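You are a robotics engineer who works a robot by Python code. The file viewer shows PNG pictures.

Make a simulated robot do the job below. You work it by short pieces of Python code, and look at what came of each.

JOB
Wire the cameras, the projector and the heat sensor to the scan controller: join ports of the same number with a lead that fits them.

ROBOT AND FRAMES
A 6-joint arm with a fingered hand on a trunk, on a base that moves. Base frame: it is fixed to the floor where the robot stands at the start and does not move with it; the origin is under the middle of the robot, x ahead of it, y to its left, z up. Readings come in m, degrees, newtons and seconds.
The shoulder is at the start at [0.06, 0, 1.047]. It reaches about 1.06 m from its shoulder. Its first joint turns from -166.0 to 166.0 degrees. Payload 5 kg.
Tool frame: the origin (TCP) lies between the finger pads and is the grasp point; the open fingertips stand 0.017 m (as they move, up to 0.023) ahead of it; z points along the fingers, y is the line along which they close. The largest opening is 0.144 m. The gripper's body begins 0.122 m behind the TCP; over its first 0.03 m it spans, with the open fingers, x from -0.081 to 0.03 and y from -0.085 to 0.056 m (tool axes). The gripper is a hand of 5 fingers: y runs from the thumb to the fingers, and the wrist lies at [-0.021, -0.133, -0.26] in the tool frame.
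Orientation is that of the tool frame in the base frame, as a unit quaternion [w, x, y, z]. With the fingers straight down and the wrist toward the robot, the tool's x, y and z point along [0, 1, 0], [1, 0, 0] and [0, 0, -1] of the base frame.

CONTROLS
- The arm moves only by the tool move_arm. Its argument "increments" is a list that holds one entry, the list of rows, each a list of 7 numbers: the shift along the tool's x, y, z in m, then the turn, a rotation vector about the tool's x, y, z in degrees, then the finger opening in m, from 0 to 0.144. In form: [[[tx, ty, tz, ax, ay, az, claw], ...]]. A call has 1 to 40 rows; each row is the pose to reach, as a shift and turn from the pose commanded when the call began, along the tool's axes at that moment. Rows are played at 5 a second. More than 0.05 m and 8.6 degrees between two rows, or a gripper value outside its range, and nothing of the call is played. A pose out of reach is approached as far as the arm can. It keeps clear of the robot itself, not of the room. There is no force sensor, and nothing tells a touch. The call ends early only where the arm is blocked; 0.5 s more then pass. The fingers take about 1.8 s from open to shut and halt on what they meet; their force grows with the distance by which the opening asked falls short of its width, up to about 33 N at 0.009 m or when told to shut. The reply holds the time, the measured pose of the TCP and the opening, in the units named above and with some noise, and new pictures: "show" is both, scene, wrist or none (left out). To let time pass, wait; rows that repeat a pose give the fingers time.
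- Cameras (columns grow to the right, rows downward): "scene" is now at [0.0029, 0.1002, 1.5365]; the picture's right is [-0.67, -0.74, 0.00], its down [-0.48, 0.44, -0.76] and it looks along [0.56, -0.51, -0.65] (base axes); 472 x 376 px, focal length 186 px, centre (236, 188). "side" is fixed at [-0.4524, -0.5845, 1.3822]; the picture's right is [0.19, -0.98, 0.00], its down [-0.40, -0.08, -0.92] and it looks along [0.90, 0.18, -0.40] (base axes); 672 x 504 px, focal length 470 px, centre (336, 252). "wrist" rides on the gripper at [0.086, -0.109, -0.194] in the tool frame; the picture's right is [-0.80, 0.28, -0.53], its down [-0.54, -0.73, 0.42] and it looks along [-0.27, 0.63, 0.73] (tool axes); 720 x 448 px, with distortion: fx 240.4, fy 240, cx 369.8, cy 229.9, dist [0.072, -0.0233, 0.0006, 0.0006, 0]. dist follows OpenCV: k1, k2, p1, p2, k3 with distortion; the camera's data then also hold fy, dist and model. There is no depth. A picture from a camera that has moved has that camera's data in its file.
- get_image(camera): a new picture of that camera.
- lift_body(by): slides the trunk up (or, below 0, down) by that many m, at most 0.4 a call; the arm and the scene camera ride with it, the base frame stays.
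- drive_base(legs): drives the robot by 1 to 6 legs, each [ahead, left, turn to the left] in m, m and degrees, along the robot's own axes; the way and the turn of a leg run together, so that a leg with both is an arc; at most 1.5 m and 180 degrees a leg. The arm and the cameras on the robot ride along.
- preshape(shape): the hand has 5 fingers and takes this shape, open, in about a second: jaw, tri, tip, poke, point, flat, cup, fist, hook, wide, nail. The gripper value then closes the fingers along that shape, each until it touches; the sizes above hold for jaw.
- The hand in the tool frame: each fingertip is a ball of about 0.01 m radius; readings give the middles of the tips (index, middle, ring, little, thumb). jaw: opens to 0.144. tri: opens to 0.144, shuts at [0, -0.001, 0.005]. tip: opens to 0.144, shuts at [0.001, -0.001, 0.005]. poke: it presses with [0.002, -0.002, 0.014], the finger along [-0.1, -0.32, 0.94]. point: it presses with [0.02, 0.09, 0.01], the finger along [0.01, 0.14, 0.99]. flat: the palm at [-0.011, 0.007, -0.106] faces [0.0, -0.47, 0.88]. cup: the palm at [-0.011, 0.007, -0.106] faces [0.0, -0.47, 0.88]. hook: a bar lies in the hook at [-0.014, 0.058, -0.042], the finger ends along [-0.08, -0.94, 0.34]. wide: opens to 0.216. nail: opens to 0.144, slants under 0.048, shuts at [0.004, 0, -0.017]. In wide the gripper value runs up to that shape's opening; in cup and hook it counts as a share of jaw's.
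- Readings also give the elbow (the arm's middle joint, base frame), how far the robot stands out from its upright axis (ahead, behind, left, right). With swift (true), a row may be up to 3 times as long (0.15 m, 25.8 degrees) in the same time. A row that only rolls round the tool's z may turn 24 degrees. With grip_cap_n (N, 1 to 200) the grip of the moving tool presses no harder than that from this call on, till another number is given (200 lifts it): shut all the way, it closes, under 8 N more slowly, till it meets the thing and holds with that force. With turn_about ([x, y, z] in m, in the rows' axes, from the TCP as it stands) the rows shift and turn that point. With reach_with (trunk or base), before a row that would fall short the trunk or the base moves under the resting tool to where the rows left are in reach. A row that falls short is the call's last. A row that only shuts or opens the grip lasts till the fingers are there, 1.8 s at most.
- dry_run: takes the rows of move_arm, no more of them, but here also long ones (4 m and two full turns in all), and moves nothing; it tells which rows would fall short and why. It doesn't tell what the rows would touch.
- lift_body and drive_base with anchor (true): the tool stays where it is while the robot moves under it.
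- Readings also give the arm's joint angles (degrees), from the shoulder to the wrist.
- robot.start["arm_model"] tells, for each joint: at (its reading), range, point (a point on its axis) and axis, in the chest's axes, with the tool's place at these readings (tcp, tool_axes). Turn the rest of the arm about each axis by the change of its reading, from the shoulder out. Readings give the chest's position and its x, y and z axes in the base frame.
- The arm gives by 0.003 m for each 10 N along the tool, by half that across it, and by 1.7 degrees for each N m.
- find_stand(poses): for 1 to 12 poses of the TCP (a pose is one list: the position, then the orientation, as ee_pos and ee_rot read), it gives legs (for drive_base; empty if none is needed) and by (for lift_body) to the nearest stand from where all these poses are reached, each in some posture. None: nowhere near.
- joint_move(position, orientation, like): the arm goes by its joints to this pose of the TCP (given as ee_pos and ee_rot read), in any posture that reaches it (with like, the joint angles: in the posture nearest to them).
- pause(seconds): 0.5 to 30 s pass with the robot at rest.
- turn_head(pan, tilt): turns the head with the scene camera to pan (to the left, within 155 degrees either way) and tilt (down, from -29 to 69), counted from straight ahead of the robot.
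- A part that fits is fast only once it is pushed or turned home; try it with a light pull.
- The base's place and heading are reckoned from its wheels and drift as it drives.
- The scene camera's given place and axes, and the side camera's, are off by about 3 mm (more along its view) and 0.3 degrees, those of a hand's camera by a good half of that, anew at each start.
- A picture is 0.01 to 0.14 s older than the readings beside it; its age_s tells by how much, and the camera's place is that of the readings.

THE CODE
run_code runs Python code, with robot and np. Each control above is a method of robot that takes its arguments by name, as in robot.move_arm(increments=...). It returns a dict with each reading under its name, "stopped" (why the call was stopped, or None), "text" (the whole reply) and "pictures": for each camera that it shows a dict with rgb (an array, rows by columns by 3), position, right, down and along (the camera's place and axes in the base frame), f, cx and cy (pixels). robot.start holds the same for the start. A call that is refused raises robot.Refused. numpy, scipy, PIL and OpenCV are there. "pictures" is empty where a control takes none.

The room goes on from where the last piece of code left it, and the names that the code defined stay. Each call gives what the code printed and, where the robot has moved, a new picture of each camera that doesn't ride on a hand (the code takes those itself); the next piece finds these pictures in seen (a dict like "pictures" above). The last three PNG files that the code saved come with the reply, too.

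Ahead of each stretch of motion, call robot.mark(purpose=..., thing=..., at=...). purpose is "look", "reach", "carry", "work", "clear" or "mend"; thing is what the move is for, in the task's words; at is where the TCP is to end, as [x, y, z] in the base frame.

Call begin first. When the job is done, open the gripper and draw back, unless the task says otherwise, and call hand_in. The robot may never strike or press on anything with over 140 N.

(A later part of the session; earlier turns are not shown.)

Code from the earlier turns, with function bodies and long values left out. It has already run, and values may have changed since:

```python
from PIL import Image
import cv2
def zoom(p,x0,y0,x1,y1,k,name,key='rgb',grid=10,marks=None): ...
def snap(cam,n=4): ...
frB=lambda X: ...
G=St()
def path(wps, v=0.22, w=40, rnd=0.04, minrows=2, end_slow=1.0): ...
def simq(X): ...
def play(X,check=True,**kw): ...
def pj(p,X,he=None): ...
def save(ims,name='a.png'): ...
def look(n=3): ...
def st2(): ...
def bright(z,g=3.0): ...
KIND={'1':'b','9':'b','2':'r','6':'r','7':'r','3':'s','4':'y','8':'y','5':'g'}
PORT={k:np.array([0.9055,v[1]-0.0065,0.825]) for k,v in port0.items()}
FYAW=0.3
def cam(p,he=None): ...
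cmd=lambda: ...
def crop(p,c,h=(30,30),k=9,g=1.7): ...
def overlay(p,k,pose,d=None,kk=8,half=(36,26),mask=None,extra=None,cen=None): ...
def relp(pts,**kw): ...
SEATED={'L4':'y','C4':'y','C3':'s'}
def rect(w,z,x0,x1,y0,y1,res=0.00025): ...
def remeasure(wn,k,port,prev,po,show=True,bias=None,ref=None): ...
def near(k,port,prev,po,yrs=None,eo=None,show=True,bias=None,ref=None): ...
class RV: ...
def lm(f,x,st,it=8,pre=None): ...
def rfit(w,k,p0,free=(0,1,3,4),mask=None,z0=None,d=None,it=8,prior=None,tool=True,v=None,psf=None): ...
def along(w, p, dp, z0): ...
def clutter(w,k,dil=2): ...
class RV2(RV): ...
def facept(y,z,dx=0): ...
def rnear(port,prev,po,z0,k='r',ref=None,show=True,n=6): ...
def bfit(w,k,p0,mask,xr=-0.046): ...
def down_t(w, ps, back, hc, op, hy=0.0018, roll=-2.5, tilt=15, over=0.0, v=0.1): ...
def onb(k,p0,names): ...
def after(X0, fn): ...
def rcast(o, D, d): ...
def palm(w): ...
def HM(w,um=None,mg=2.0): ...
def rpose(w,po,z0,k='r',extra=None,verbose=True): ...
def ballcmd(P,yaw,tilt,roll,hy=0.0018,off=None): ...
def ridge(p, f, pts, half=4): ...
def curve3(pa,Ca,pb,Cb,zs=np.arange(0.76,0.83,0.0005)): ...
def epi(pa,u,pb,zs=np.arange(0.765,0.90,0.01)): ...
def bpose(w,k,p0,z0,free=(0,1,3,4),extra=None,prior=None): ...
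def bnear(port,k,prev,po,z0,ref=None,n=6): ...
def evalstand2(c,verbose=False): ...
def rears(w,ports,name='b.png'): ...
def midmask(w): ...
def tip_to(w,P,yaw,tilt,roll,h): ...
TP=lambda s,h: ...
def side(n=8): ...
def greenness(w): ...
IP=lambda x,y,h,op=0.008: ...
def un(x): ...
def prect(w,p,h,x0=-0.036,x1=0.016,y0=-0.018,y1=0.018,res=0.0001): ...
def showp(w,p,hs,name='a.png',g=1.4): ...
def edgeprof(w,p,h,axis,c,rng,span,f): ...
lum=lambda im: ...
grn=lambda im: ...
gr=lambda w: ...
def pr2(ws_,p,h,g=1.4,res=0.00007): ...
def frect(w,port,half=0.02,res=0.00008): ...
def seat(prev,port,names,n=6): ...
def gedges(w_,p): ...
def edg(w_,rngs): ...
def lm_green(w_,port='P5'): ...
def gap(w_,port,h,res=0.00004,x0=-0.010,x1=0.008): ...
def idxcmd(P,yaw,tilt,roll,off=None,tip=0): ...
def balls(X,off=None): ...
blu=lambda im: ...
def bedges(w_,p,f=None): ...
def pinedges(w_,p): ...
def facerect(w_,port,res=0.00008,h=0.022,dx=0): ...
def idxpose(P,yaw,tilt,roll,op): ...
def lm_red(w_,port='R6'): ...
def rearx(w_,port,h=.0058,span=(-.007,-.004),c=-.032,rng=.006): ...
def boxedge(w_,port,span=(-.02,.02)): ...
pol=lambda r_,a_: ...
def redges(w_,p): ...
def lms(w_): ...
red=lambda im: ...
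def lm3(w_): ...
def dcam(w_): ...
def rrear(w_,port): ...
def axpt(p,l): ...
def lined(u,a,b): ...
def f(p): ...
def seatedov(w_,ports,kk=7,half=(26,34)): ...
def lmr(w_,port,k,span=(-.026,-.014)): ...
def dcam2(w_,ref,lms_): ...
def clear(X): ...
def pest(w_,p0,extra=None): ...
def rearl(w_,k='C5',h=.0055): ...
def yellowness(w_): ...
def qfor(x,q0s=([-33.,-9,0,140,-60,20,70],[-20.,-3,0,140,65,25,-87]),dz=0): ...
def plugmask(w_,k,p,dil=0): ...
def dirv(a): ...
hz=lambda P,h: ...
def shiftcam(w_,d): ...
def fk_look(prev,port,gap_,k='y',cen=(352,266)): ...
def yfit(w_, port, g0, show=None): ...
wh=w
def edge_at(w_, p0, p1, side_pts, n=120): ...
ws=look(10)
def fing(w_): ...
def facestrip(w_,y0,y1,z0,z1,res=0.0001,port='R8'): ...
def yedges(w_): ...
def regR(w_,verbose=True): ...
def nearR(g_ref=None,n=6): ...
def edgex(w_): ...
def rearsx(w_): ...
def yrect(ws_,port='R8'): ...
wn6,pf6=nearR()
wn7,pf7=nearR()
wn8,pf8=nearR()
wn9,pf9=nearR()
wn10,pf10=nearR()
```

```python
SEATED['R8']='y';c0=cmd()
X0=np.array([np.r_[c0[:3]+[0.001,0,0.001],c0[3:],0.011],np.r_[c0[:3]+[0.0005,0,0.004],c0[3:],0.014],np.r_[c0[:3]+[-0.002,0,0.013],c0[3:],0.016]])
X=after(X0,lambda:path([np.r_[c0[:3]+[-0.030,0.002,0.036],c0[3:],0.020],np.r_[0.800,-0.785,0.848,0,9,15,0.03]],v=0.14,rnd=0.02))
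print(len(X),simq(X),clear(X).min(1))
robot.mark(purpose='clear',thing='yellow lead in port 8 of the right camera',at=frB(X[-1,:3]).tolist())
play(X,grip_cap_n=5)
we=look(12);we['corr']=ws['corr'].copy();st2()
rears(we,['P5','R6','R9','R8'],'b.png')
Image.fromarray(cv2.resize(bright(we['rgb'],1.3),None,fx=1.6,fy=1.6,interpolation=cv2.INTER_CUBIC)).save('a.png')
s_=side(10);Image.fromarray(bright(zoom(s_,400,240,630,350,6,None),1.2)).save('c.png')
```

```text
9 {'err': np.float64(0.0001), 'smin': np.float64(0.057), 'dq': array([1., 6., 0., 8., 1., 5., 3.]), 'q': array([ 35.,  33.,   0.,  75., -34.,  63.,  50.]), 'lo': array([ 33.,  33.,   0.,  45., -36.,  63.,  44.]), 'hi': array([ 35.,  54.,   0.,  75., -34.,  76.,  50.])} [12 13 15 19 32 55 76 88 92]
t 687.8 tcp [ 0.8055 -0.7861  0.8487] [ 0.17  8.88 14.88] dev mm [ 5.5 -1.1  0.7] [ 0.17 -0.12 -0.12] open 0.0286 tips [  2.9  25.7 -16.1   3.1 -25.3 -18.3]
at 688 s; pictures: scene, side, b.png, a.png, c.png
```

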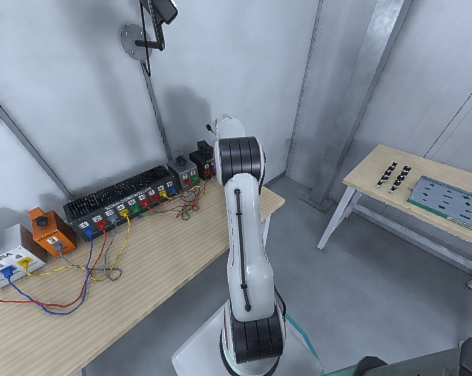

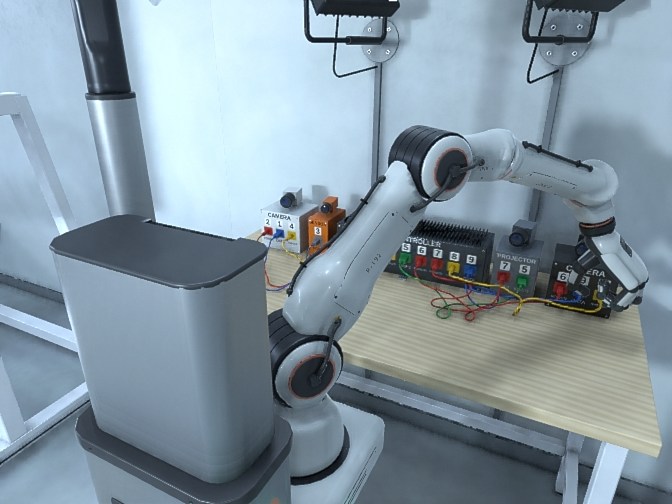

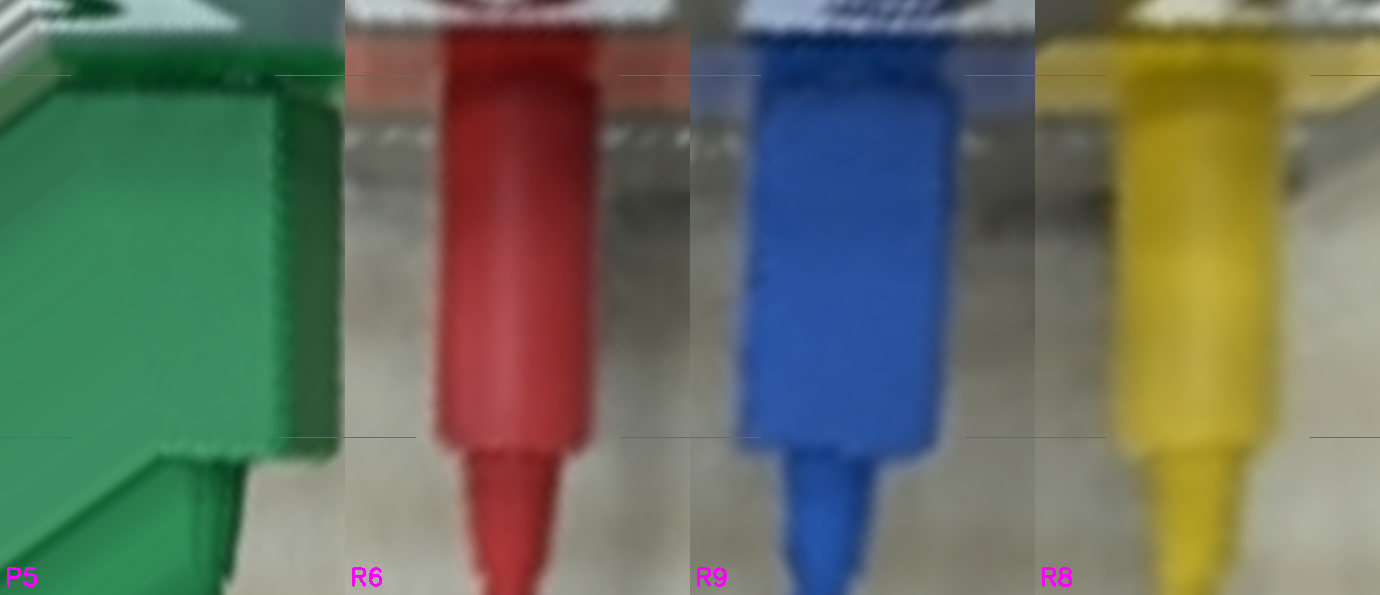

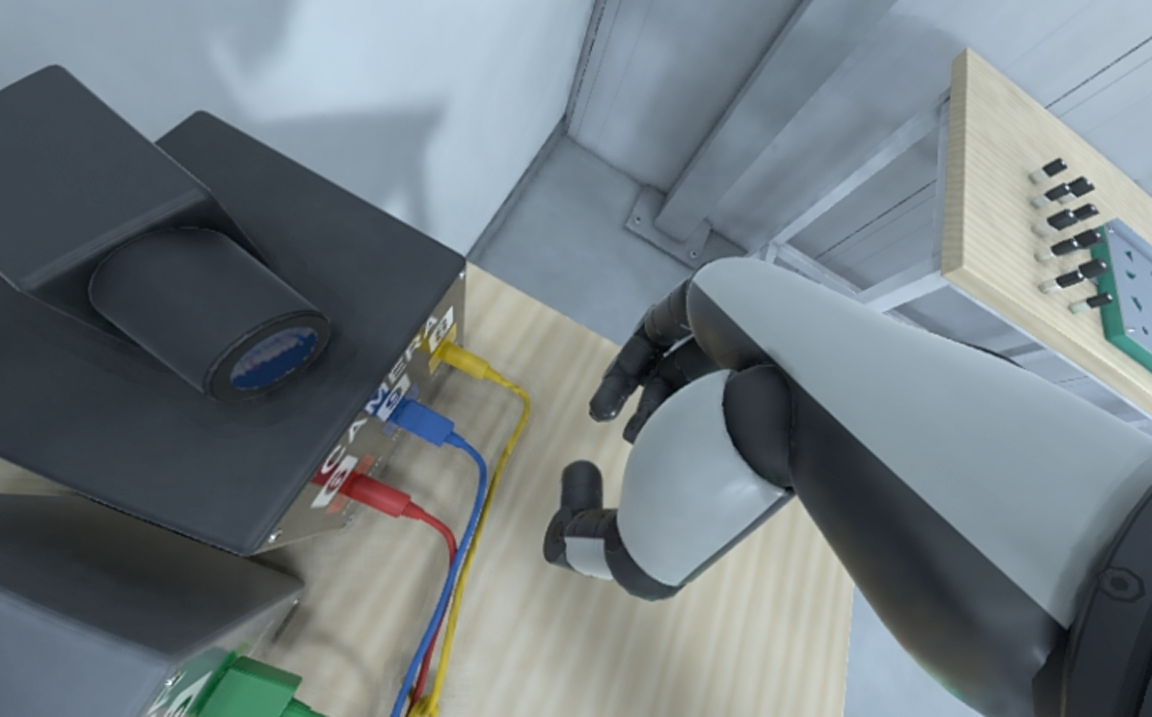

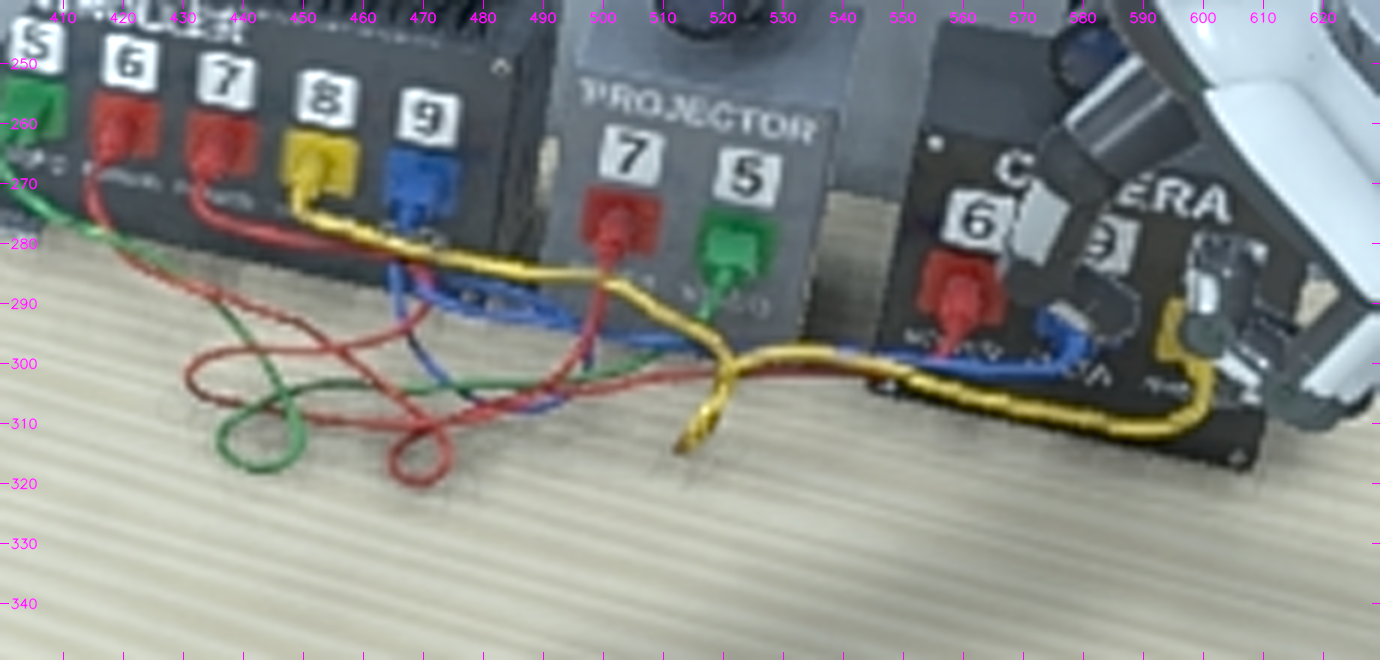

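```python
X=path([np.r_[0.755,-0.70,0.905,0,9,15,0.05],np.r_[0.72,-0.42,0.925,0,8,15,0.07]],v=0.2,rnd=0.06)
print(len(X),simq(X),clear(X).min())
robot.mark(purpose='clear',thing='the wired scan controller',at=frB(X[-1,:3]).tolist())
play(X)
wz=look(14);wz['corr']=np.zeros(6);st2()
Image.fromarray(cv2.resize(bright(wz['rgb'],1.2),None,fx=1.9,fy=1.9,interpolation=cv2.INTER_CUBIC)).save('a.png')
rears(wz,['C6','C7','C8','C9'],'b.png');rears(wz,['C4','C5','P7','P5'],'c.png')
```

```text
13 {'err': np.float64(0.0), 'smin': np.float64(0.09), 'dq': array([5., 5., 0., 5., 1., 3., 4.]), 'q': array([ -1.,   0.,   0., 109., -47.,  79.,  81.]), 'lo': array([ -1.,   0.,   0.,  74., -47.,  63.,  50.]), 'hi': array([ 34.,  34.,   0., 109., -34.,  79.,  81.])} 96
t 691.4 tcp [ 0.7228 -0.4209  0.9264] [ 0.61  7.92 15.24] dev mm [ 2.8 -0.9  1.4] [ 0.61 -0.08  0.24] open 0.0707 tips [ -0.2  43.8   4.3  -0.5 -44.7   2.2]
at 691 s; pictures: scene, side, a.png, b.png, c.png
```

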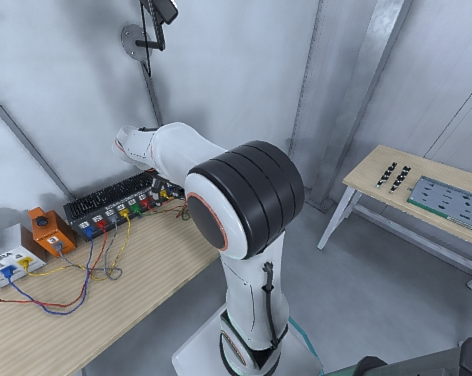

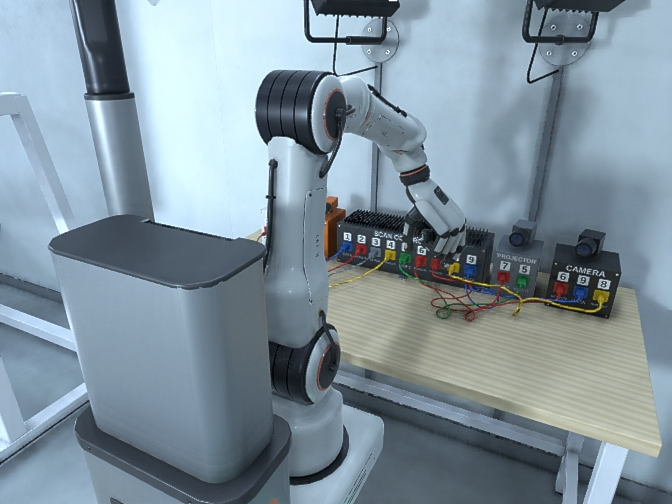

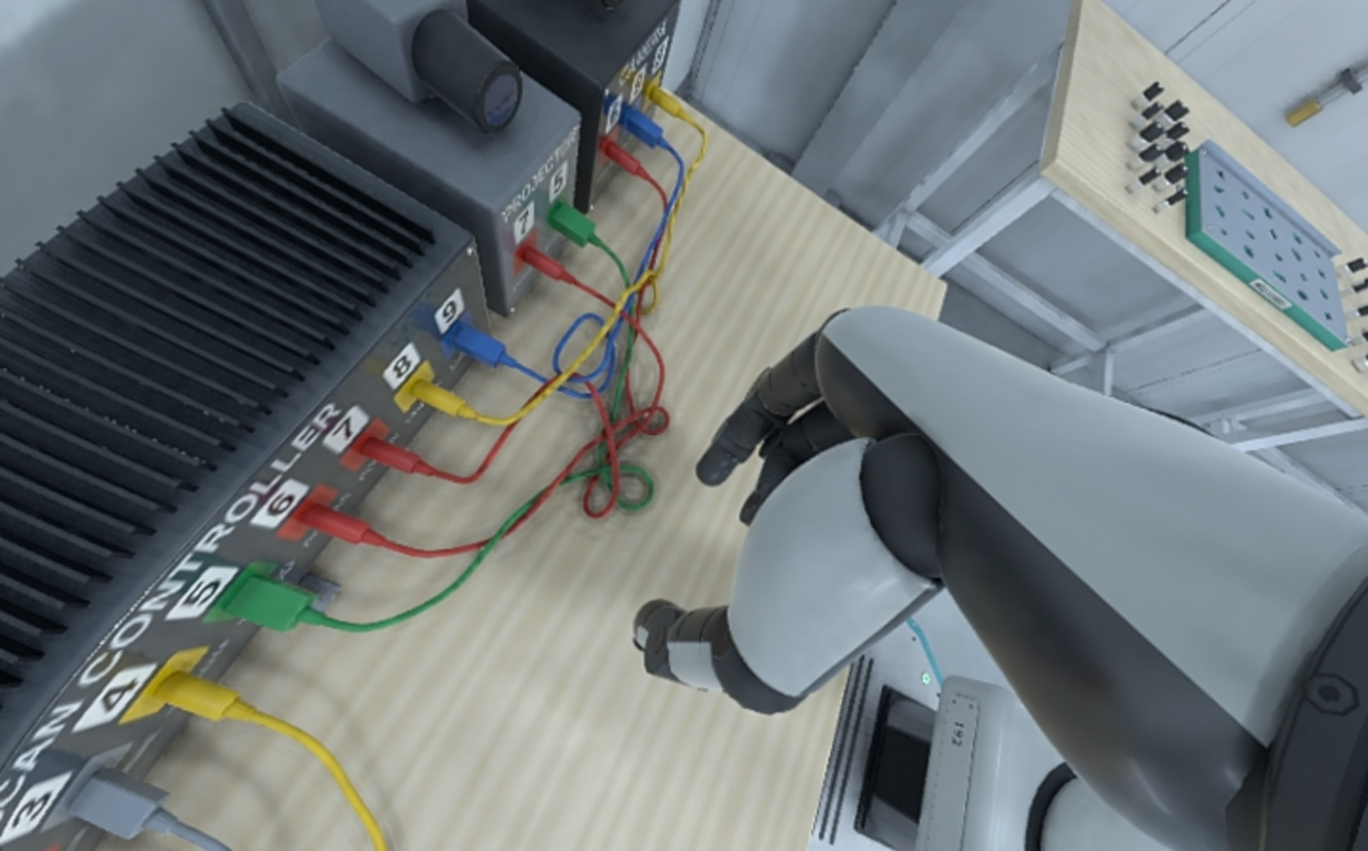

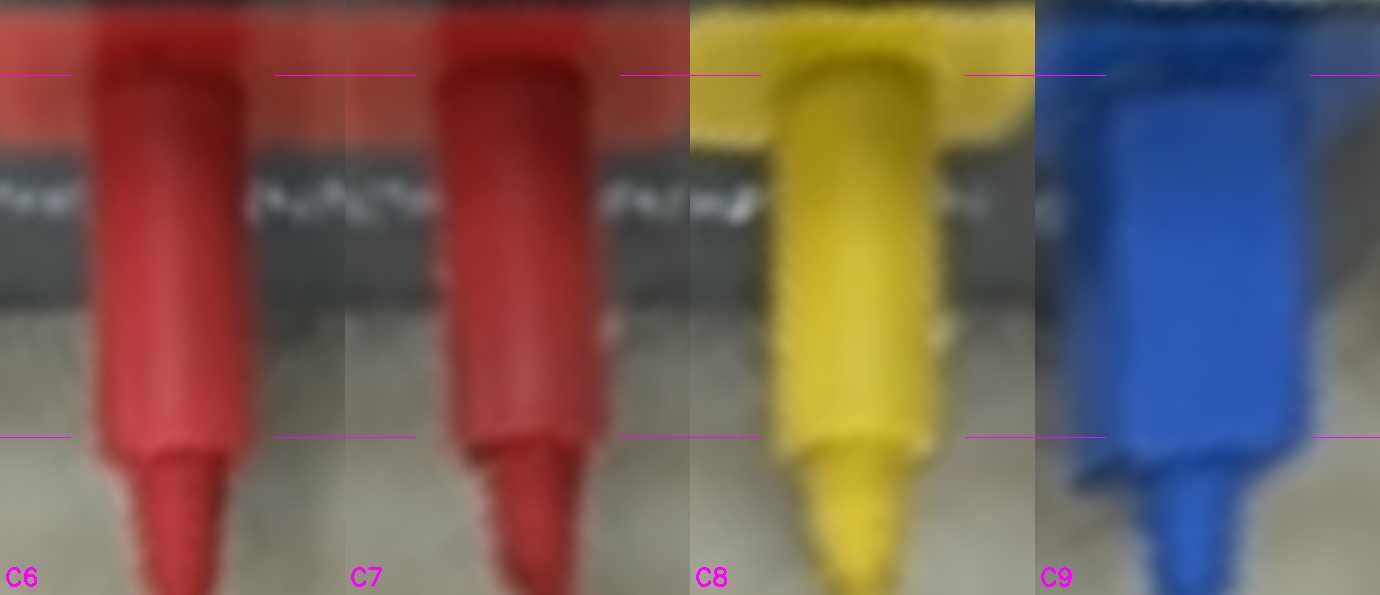

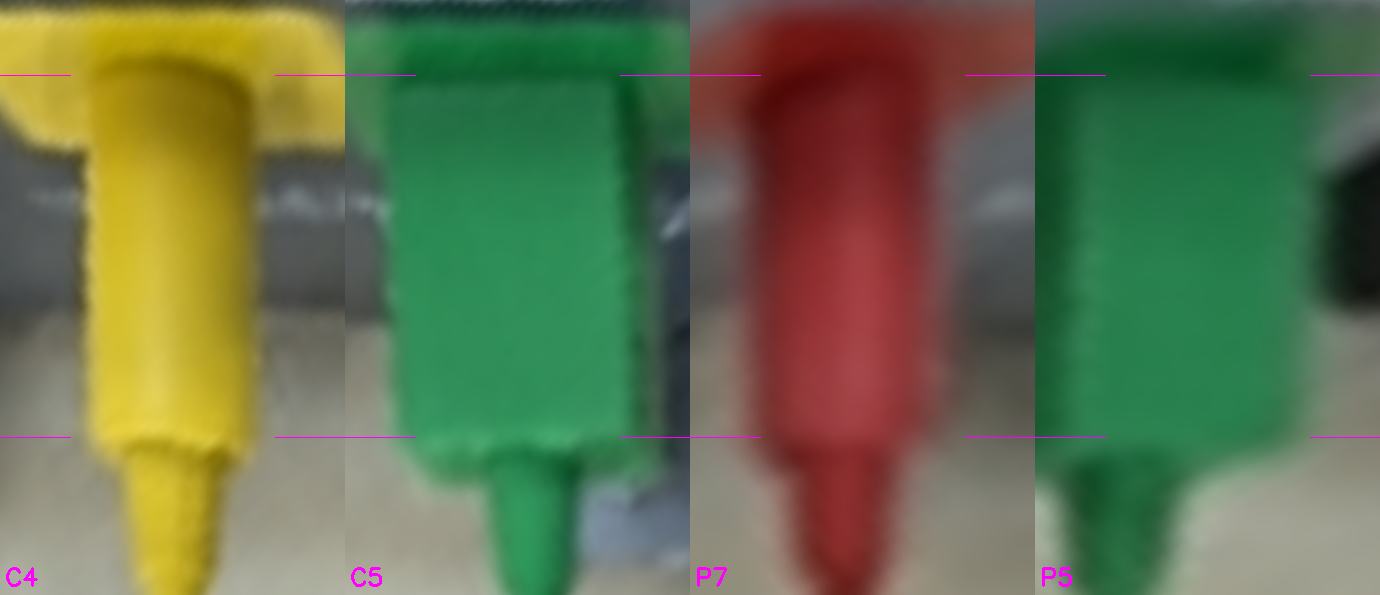

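```python
wz2=look(30);wz2['corr']=np.zeros(6)
fl=lambda p_:np.r_[PORT[p_],FYAW,0,0]
save([overlay(wz2,KIND[p_[1]],fl(p_),kk=12,half=(28,24),cen=pj(wz2,PORT[p_]-[0.016,0,0])) for p_ in ('C8','C9')],'a.png')
save([crop(wz2,pj(wz2,PORT[p_]-[0.016,0,0]),(28,24),12,1.7) for p_ in ('C8','C9')],'b.png')
# earlier picture of the same plug from a like slant, for comparison
cand=[p for p in G.pics if 'corr' in p and 'dist' in p and p['i']>300 and 0.75<cam(p)[0][0]<0.875 and -0.55<cam(p)[0][1]<-0.25];print([(p['i'],cam(p)[0].round(3).tolist()) for p in cand])
```

```text
[(302, [0.754, -0.526, 0.975]), (316, [0.849, -0.449, 1.006]), (329, [0.842, -0.355, 1.045]), (346, [0.869, -0.367, 1.025]), (373, [0.781, -0.37, 1.151]), (374, [0.781, -0.37, 1.151])]
at 691 s; pictures: a.png, b.png
```

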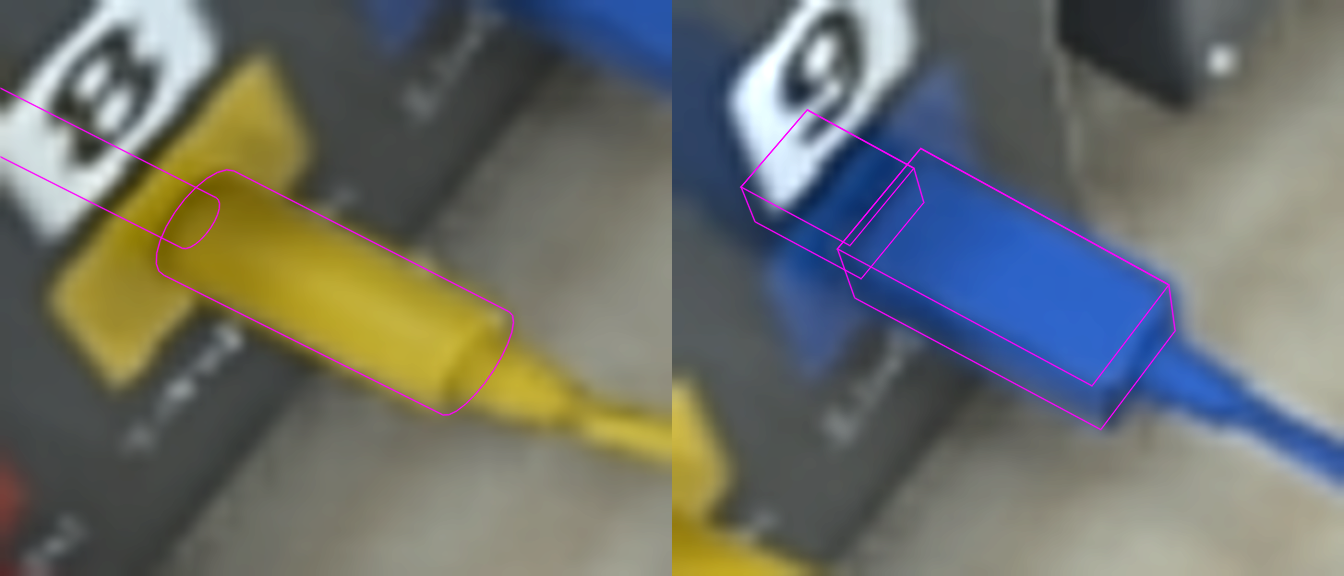

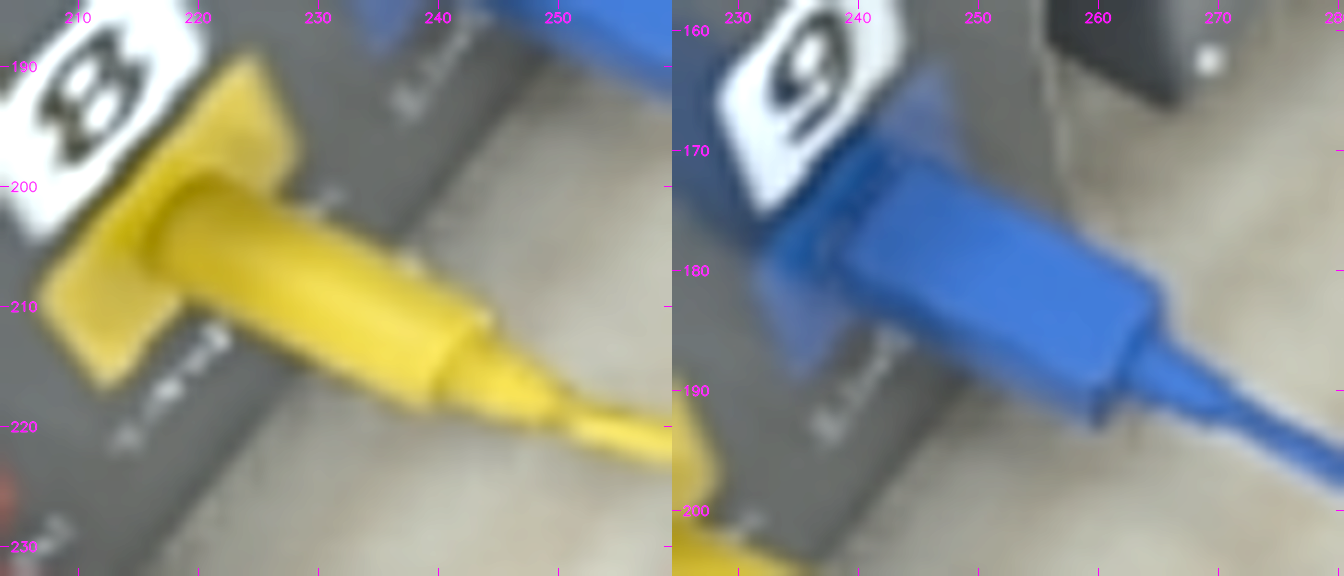

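```python
ims=[]
for w_ in (G.pics[329],wz2):
    for port in ('C5','C6','C9'):
        k=KIND[port[1]];h=0.0058;xs,im=rect(w_,PORT[port][2]+h,PORT[port][0]-0.040,PORT[port][0]+0.008,PORT[port][1]-0.011,PORT[port][1]+0.011,0.0001)
        im=np.ascontiguousarray(np.clip(im[::-1,::-1]*1.6,0,255).astype(np.uint8))[:478,:218].copy()
        for x in (0,-0.030): r=int((0.008-x)/0.0001);cv2.line(im,(0,r),(45,r),(255,0,255),1);cv2.line(im,(173,r),(218,r),(255,0,255),1)
        cv2.putText(im,port,(5,470),0,0.7,(255,0,255),2);ims.append(im)
    print([rearx(w_,p_,h=.0058,span=(-.003,.003),c=-.030,rng=.003) for p_ in ('C5','C6','C9')])
save(ims,'a.png')
save(seatedov(wh,['S3','C1','C2','C3','C4'],kk=6,half=(23,26)),'b.png')
sc_=snap('scene',16);Image.fromarray(bright(zoom(sc_,0,150,230,330,6,None),1.2)).save('c.png')
```

```text
[(-30.43, 2.04), (-31.15, 1.63), (-31.91, 1.32)]
[(-29.89, 1.74), (-30.69, 1.49), (-29.87, 1.01)]
at 691 s; pictures: a.png, b.png, c.png
```

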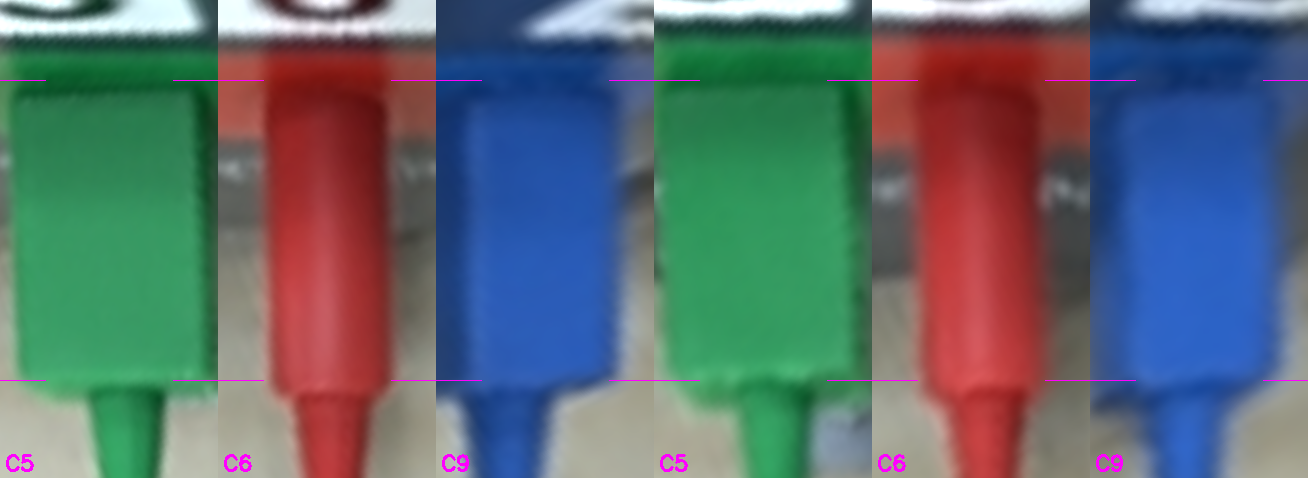

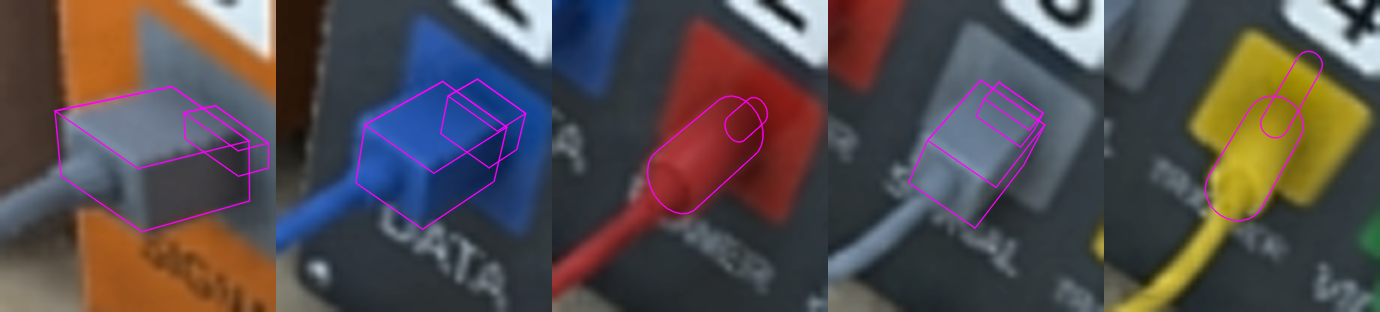

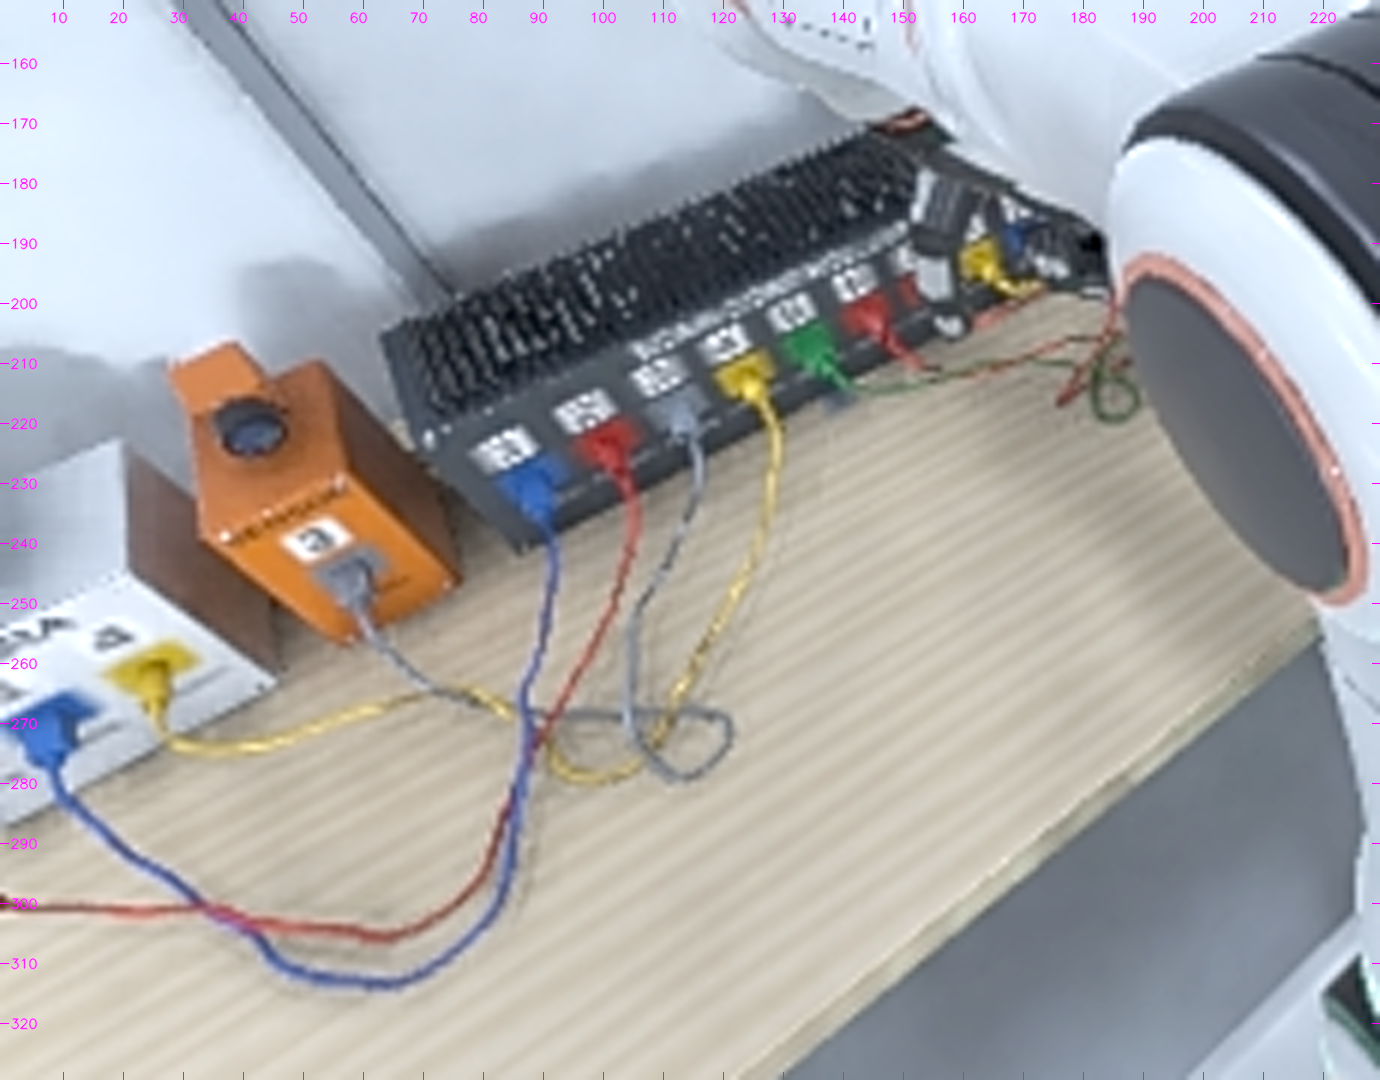

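Request:
hand_in()

```text
Handed in.
```

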